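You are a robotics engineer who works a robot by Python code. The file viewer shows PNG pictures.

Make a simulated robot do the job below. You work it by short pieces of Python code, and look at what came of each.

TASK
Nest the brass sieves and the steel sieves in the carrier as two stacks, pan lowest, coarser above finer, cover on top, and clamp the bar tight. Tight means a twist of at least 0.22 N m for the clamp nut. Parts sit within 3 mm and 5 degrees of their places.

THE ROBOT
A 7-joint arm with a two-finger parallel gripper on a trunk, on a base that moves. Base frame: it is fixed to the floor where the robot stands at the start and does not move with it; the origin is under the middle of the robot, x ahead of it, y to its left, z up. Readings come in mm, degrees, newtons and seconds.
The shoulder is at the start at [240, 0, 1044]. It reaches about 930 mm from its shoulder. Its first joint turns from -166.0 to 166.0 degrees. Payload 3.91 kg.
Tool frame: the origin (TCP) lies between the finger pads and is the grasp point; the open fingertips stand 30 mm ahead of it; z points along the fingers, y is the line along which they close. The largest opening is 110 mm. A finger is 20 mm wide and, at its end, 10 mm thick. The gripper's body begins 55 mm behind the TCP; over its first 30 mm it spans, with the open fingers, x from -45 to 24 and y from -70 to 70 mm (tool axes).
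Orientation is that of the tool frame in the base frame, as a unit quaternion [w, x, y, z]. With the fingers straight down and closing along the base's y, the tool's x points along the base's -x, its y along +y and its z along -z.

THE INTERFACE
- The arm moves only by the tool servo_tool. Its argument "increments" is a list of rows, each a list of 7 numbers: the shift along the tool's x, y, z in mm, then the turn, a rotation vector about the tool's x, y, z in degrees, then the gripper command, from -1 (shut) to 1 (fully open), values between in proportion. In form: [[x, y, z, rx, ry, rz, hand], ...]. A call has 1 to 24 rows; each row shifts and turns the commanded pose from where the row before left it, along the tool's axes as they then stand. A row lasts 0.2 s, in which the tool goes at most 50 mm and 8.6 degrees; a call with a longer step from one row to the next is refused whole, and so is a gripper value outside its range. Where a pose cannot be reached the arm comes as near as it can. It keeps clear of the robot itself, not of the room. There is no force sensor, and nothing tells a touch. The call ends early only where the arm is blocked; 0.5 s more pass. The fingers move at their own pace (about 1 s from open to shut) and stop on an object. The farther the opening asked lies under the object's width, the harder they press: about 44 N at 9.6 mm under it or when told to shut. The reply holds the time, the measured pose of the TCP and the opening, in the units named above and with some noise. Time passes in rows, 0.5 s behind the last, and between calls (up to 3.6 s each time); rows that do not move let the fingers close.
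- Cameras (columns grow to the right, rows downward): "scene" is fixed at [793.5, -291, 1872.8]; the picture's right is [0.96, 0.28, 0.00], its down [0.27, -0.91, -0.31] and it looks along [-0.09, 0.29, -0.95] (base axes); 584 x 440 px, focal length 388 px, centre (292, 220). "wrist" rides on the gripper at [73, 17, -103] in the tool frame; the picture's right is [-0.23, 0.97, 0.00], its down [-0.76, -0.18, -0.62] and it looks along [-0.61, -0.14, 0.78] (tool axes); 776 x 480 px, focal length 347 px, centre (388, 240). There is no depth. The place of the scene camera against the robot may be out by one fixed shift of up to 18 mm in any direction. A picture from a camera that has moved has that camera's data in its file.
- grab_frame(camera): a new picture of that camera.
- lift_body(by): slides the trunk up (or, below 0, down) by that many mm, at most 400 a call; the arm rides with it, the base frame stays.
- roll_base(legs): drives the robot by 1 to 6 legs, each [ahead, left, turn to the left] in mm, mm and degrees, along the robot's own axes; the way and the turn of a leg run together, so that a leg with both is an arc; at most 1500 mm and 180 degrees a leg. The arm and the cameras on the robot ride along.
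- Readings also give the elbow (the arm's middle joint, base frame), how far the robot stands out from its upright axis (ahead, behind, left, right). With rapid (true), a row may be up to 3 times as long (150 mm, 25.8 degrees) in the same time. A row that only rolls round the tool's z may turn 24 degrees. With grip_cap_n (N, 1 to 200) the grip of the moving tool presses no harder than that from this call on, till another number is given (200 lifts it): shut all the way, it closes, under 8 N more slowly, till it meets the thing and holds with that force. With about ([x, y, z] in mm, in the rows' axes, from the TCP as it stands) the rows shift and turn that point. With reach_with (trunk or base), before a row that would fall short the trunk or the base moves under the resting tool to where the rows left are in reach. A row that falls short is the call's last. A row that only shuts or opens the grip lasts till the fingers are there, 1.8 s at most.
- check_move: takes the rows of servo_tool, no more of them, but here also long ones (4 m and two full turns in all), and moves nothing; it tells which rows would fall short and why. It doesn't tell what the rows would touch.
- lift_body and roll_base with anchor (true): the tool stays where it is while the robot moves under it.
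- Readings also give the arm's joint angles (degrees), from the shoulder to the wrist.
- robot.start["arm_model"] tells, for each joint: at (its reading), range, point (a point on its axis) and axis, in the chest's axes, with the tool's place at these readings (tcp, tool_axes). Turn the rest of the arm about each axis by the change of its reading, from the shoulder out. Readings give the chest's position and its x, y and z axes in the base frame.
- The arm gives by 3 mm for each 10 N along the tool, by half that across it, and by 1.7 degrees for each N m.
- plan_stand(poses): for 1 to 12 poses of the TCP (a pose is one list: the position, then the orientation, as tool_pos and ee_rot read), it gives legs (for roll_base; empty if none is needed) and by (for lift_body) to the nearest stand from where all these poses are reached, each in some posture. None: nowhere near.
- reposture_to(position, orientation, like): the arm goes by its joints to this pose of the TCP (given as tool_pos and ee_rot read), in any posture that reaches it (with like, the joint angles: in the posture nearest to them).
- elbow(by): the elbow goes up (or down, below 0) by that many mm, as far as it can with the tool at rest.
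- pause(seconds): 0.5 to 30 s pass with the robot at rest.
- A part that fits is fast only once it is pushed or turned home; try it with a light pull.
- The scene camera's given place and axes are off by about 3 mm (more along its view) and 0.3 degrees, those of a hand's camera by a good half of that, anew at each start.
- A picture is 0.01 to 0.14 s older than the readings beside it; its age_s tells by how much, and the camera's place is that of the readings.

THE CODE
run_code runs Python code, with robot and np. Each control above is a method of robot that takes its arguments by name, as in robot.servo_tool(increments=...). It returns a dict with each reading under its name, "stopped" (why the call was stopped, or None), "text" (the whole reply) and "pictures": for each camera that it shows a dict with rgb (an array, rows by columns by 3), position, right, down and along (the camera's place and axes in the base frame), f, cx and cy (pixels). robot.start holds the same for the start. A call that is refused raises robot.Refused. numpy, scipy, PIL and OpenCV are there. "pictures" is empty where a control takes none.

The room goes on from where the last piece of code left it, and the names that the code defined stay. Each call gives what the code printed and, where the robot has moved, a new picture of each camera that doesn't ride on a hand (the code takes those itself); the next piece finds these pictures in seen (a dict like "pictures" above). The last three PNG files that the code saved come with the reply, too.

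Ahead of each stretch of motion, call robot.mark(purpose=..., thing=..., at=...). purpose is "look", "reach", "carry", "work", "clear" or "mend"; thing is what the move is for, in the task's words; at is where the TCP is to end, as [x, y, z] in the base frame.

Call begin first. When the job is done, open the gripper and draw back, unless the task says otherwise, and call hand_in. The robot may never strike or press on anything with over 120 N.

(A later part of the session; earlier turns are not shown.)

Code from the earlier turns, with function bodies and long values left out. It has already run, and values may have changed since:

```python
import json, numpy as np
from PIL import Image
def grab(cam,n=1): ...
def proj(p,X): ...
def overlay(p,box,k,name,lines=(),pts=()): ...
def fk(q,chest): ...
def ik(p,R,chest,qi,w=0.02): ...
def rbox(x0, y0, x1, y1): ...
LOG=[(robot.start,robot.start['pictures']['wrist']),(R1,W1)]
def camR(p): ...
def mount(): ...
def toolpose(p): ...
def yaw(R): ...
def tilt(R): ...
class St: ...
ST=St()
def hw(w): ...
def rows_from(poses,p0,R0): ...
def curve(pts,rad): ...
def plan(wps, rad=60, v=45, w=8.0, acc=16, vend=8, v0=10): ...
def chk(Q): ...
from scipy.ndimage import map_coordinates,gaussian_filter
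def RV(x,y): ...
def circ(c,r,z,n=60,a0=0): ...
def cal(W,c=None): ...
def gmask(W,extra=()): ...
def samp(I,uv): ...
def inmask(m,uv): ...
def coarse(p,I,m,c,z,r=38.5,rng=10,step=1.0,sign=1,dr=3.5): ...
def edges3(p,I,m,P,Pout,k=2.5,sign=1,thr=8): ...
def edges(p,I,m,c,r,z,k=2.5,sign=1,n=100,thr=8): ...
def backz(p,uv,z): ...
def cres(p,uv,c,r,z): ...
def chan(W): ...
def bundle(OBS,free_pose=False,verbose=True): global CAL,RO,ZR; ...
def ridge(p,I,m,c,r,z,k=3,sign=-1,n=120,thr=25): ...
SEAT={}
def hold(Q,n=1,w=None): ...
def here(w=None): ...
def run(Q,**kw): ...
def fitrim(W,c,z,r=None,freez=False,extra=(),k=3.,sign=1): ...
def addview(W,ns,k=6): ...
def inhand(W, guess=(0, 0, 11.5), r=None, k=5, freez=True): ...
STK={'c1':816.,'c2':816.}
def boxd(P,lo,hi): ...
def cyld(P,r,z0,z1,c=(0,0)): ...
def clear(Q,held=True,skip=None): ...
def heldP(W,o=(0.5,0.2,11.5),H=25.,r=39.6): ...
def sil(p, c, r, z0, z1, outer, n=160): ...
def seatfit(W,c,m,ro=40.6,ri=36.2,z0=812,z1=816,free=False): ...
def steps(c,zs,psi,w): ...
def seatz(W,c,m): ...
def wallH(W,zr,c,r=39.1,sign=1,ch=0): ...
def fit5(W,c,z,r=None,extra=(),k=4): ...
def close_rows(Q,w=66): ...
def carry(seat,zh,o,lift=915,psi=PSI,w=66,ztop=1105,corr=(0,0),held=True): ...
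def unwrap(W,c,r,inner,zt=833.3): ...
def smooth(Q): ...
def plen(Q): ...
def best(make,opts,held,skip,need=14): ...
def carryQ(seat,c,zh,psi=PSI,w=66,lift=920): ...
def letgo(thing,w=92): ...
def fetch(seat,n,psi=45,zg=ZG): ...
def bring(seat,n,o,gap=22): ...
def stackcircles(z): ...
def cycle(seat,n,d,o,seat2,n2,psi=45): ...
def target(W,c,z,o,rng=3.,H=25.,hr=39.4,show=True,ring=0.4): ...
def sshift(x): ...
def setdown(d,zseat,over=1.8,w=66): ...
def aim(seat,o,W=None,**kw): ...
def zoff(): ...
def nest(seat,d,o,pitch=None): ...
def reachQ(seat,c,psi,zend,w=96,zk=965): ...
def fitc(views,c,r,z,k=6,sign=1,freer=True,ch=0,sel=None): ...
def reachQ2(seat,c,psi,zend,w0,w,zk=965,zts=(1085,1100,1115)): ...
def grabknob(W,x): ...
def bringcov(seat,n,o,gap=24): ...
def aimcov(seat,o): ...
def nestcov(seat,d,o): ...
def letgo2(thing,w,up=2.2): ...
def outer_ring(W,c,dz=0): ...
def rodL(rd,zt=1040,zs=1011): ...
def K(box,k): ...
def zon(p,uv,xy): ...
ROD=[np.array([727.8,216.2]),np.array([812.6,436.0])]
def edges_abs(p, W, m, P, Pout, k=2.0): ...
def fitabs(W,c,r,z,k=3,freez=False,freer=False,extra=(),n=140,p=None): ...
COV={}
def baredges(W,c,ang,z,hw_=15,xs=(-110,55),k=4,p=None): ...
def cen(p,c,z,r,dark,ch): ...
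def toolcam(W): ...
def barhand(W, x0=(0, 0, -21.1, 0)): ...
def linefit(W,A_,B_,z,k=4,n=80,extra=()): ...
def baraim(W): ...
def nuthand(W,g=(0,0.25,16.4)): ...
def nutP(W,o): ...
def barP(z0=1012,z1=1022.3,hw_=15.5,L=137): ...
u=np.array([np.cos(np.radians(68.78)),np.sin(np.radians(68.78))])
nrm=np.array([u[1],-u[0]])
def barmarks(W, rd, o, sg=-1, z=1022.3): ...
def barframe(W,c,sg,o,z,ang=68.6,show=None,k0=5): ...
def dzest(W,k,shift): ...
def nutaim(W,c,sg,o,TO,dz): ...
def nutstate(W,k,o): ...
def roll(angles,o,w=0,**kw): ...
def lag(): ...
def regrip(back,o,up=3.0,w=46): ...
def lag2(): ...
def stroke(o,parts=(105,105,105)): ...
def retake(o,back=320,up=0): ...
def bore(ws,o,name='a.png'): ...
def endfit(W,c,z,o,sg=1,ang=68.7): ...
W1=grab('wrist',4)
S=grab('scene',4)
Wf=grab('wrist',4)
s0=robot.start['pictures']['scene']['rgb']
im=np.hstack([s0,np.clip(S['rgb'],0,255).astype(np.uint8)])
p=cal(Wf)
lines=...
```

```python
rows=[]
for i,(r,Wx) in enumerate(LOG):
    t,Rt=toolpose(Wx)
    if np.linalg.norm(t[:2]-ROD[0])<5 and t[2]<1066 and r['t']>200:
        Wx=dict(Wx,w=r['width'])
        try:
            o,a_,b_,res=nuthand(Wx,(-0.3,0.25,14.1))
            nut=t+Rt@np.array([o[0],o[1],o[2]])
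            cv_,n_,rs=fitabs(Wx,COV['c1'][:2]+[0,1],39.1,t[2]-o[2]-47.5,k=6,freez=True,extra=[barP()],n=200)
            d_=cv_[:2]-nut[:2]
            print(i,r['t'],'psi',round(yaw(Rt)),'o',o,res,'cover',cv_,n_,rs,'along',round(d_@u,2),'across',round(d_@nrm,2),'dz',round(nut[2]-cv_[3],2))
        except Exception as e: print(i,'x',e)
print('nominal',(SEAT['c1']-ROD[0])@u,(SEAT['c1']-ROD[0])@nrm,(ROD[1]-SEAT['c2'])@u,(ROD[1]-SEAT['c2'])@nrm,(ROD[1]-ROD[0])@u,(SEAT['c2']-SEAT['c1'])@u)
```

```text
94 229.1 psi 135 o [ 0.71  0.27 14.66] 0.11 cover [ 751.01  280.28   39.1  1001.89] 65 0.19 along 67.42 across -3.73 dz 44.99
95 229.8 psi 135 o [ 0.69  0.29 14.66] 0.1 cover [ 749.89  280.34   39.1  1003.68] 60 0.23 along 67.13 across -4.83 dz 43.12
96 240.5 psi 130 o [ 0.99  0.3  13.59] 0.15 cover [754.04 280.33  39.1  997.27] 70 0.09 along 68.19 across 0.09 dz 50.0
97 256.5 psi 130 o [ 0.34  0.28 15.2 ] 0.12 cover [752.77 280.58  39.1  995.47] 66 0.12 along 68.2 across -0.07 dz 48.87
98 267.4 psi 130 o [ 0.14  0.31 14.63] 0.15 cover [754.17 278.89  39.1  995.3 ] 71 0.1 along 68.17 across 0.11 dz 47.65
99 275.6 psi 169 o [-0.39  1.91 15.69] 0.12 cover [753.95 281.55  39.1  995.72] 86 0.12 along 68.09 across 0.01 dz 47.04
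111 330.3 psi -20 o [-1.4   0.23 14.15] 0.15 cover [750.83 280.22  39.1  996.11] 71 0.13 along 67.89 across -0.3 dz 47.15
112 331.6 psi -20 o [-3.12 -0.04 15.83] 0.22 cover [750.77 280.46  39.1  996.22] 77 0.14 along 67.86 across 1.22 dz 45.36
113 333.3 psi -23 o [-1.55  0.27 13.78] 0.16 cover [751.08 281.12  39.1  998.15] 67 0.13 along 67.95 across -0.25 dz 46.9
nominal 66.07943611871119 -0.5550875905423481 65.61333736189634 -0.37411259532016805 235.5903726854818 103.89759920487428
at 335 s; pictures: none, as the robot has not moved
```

```python
def sil(p,c,z,r=39.1):
    C=np.array(p['position'])[:2];d=c-C;L=np.linalg.norm(d);a=np.arctan2(d[1],d[0]);b=np.arccos(r/L)
    return [np.r_[c+r*np.array([np.cos(a+np.pi+s*b),np.sin(a+np.pi+s*b)]),z] for s in (1,-1)]
def silfit(Wx,c,zs,side,k=5):
    p=cal(Wx);out=[];img=gaussian_filter(Wx['rgb'].astype(float),(0.5,0.5,0))
    for z in zs:
        rs=np.arange(39.1-k,39.1+k,0.1);pr=0
        for dz in (-4,-2,0,2,4):
            uv=proj(p,np.array([sil(p,c,z+dz,r)[side] for r in rs]))
            pr=pr+np.stack([map_coordinates(img[...,ch],[uv[:,1],uv[:,0]],order=3) for ch in range(3)],-1)
        g=np.linalg.norm(pr[6:]-pr[:-6],axis=1);j=g.argmax();out.append(round(rs[3+j]-39.1,1))
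    n=(sil(p,c,900)[side][:2]-c)/39.1
    return out,'normal.u',round(n@u,2)
zs=846.6+26.8*np.arange(6)
for i in (96,97,98,99,111,113):
    r,Wx=LOG[i];t,Rt=toolpose(Wx);o=nuthand(dict(Wx,w=r['width']),(-0.3,0.25,14.1))[0];nut=t+Rt@o
    c=nut[:2]+66*u
    print(i,[silfit(Wx,c,zs,s) for s in (0,1)])
ims=[]
for i in (98,111):
    r,Wx=LOG[i];t,Rt=toolpose(Wx);o=nuthand(dict(Wx,w=r['width']),(-0.3,0.25,14.1))[0];nut=t+Rt@o;p=cal(Wx)
    lines=[]
    for off,col in [(0,'cyan'),(3,'magenta')]:
        c=nut[:2]+(66+off)*u
        for s in (0,1): lines.append((np.array([sil(p,c,z)[s] for z in (815,995)]),col))
    uv=proj(p,np.array([[*(nut[:2]+66*u),930]]))[0];x0=int(np.clip(uv[0]-130,0,776-260))
    overlay(p,(x0,10,x0+260,230),5,'a.png' if i==98 else 'b.png',lines)
```

```text
96 [([np.float64(1.0), np.float64(0.6), np.float64(-0.6), np.float64(-0.7), np.float64(-1.5), np.float64(-1.7)], 'normal.u', np.float64(-0.91)), ([np.float64(-4.7), np.float64(-4.7), np.float64(-4.7), np.float64(-4.7), np.float64(-4.7), np.float64(-4.7)], 'normal.u', np.float64(0.5))]
97 [([np.float64(1.1), np.float64(0.5), np.float64(-2.0), np.float64(-1.1), np.float64(-1.2), np.float64(-1.6)], 'normal.u', np.float64(-0.91)), ([np.float64(-4.7), np.float64(-4.7), np.float64(-4.7), np.float64(-4.7), np.float64(-4.7), np.float64(-4.7)], 'normal.u', np.float64(0.51))]
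98 [([np.float64(0.7), np.float64(0.0), np.float64(-0.8), np.float64(-1.1), np.float64(-1.3), np.float64(-1.7)], 'normal.u', np.float64(-0.91)), ([np.float64(-4.7), np.float64(-4.7), np.float64(-4.7), np.float64(-4.7), np.float64(-4.7), np.float64(-4.7)], 'normal.u', np.float64(0.52))]
99 [([np.float64(0.8), np.float64(-0.8), np.float64(-0.4), np.float64(-0.5), np.float64(-1.9), np.float64(0.1)], 'normal.u', np.float64(-0.95)), ([np.float64(1.3), np.float64(0.5), np.float64(0.4), np.float64(-1.5), np.float64(0.7), np.float64(0.4)], 'normal.u', np.float64(0.44))]
111 [([np.float64(-4.3), np.float64(0.4), np.float64(0.4), np.float64(-4.6), np.float64(0.6), np.float64(-1.3)], 'normal.u', np.float64(0.37)), ([np.float64(0.7), np.float64(-1.2), np.float64(-0.7), np.float64(-1.2), np.float64(1.9), np.float64(4.2)], 'normal.u', np.float64(-0.9))]
113 [([np.float64(1.6), np.float64(-2.5), np.float64(0.1), np.float64(-4.7), np.float64(-1.3), np.float64(1.3)], 'normal.u', np.float64(0.35)), ([np.float64(0.6), np.float64(-1.1), np.float64(-0.8), np.float64(-1.5), np.float64(0.1), np.float64(2.7)], 'normal.u', np.float64(-0.88))]
at 335 s; pictures: a.png, b.png
```

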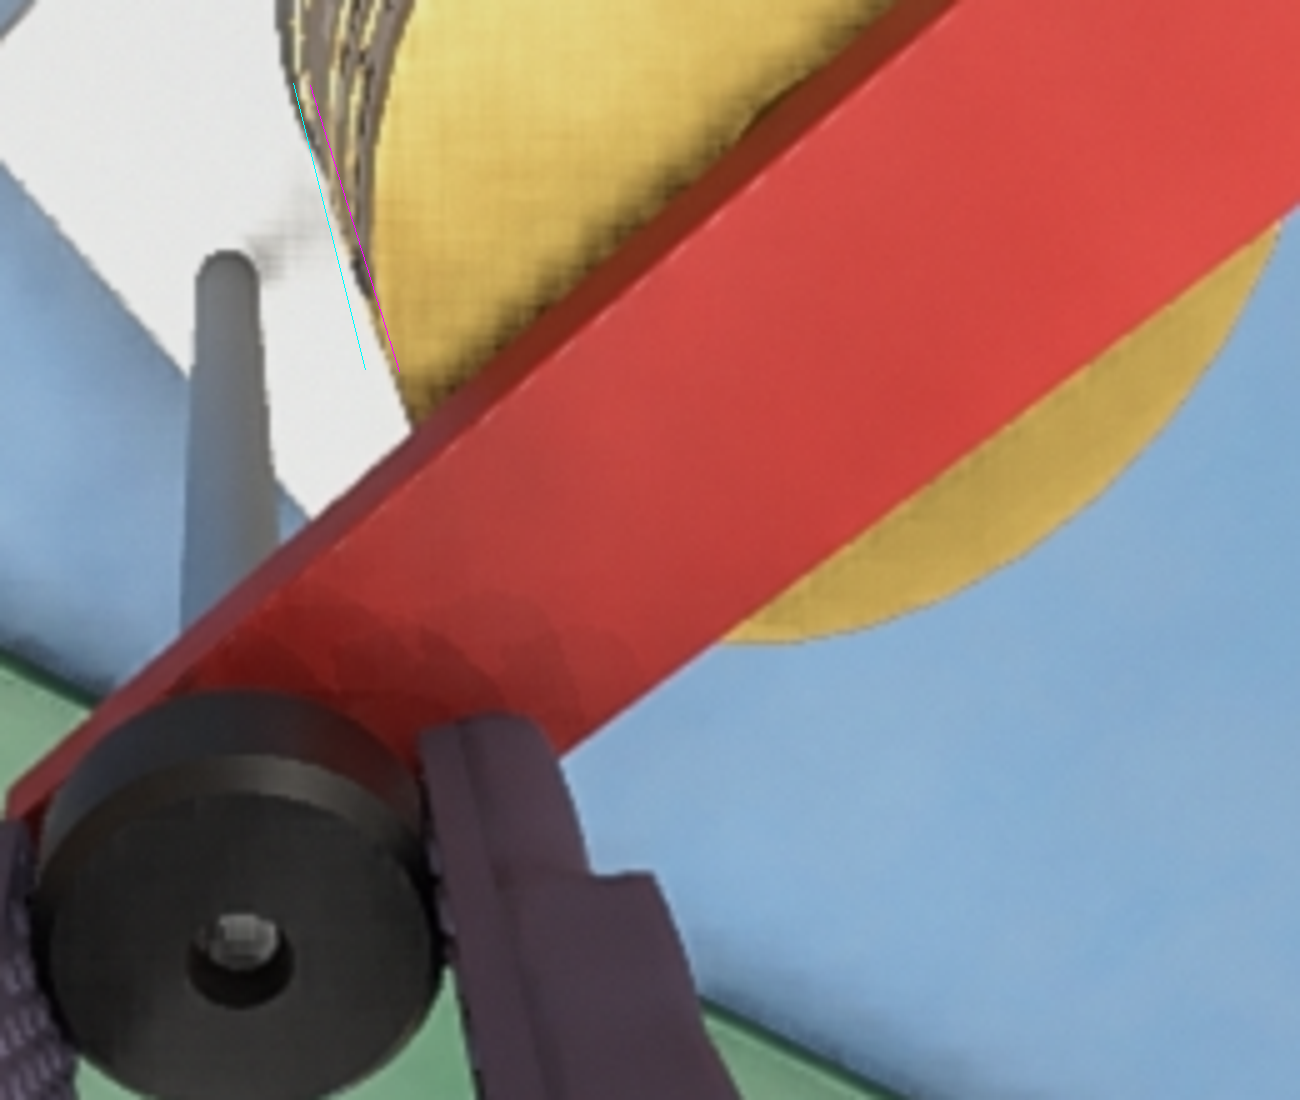

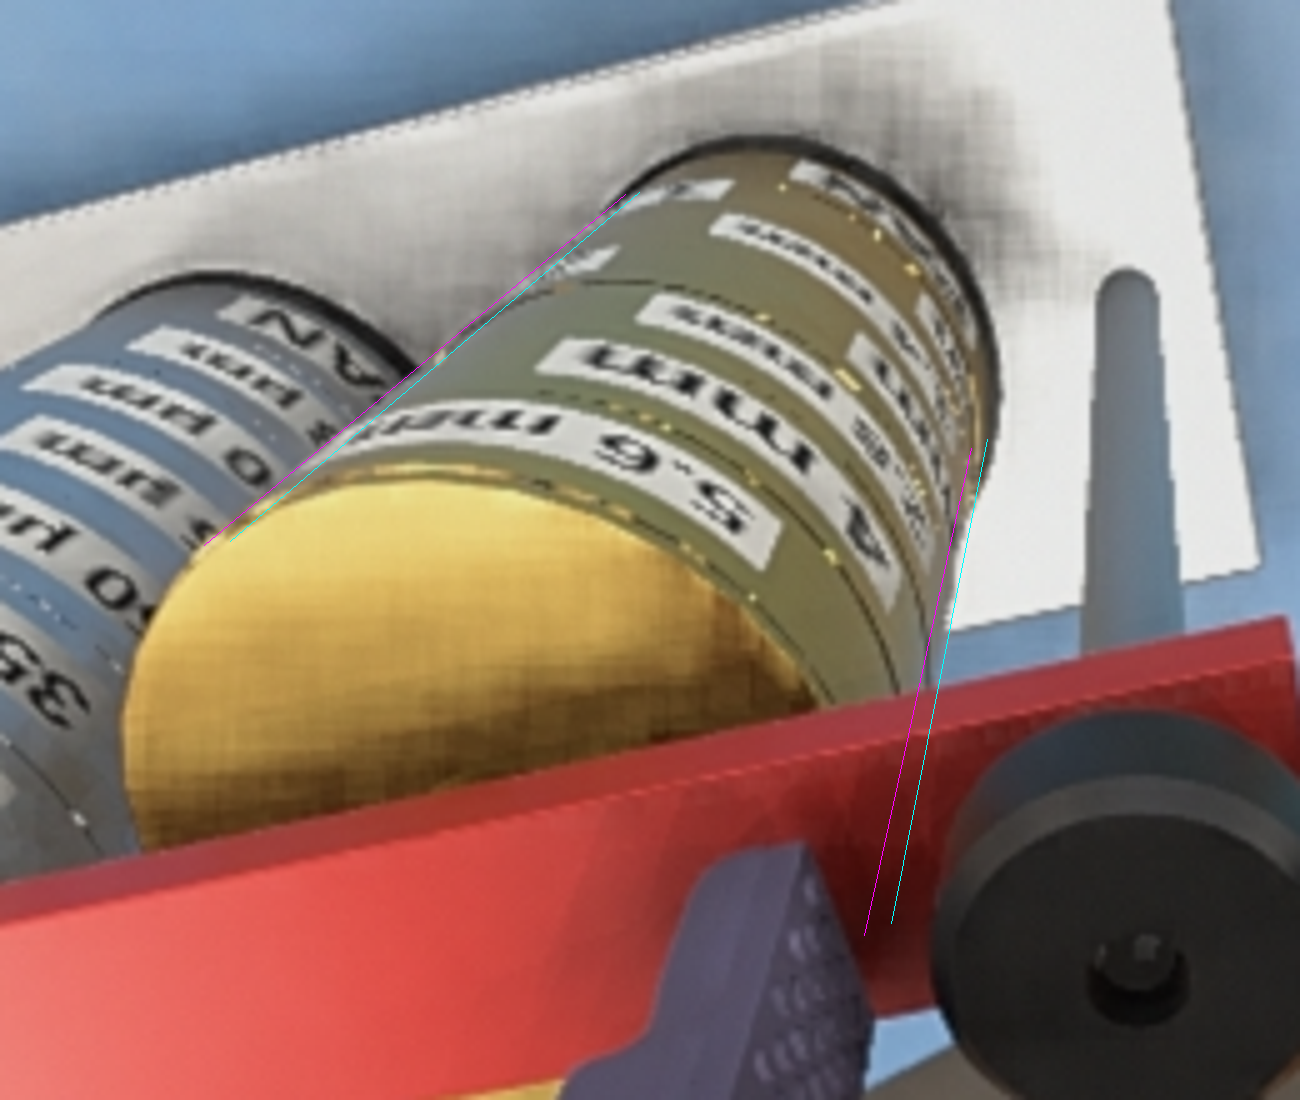

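Request:
hand_in()

```text
Handed in.
```

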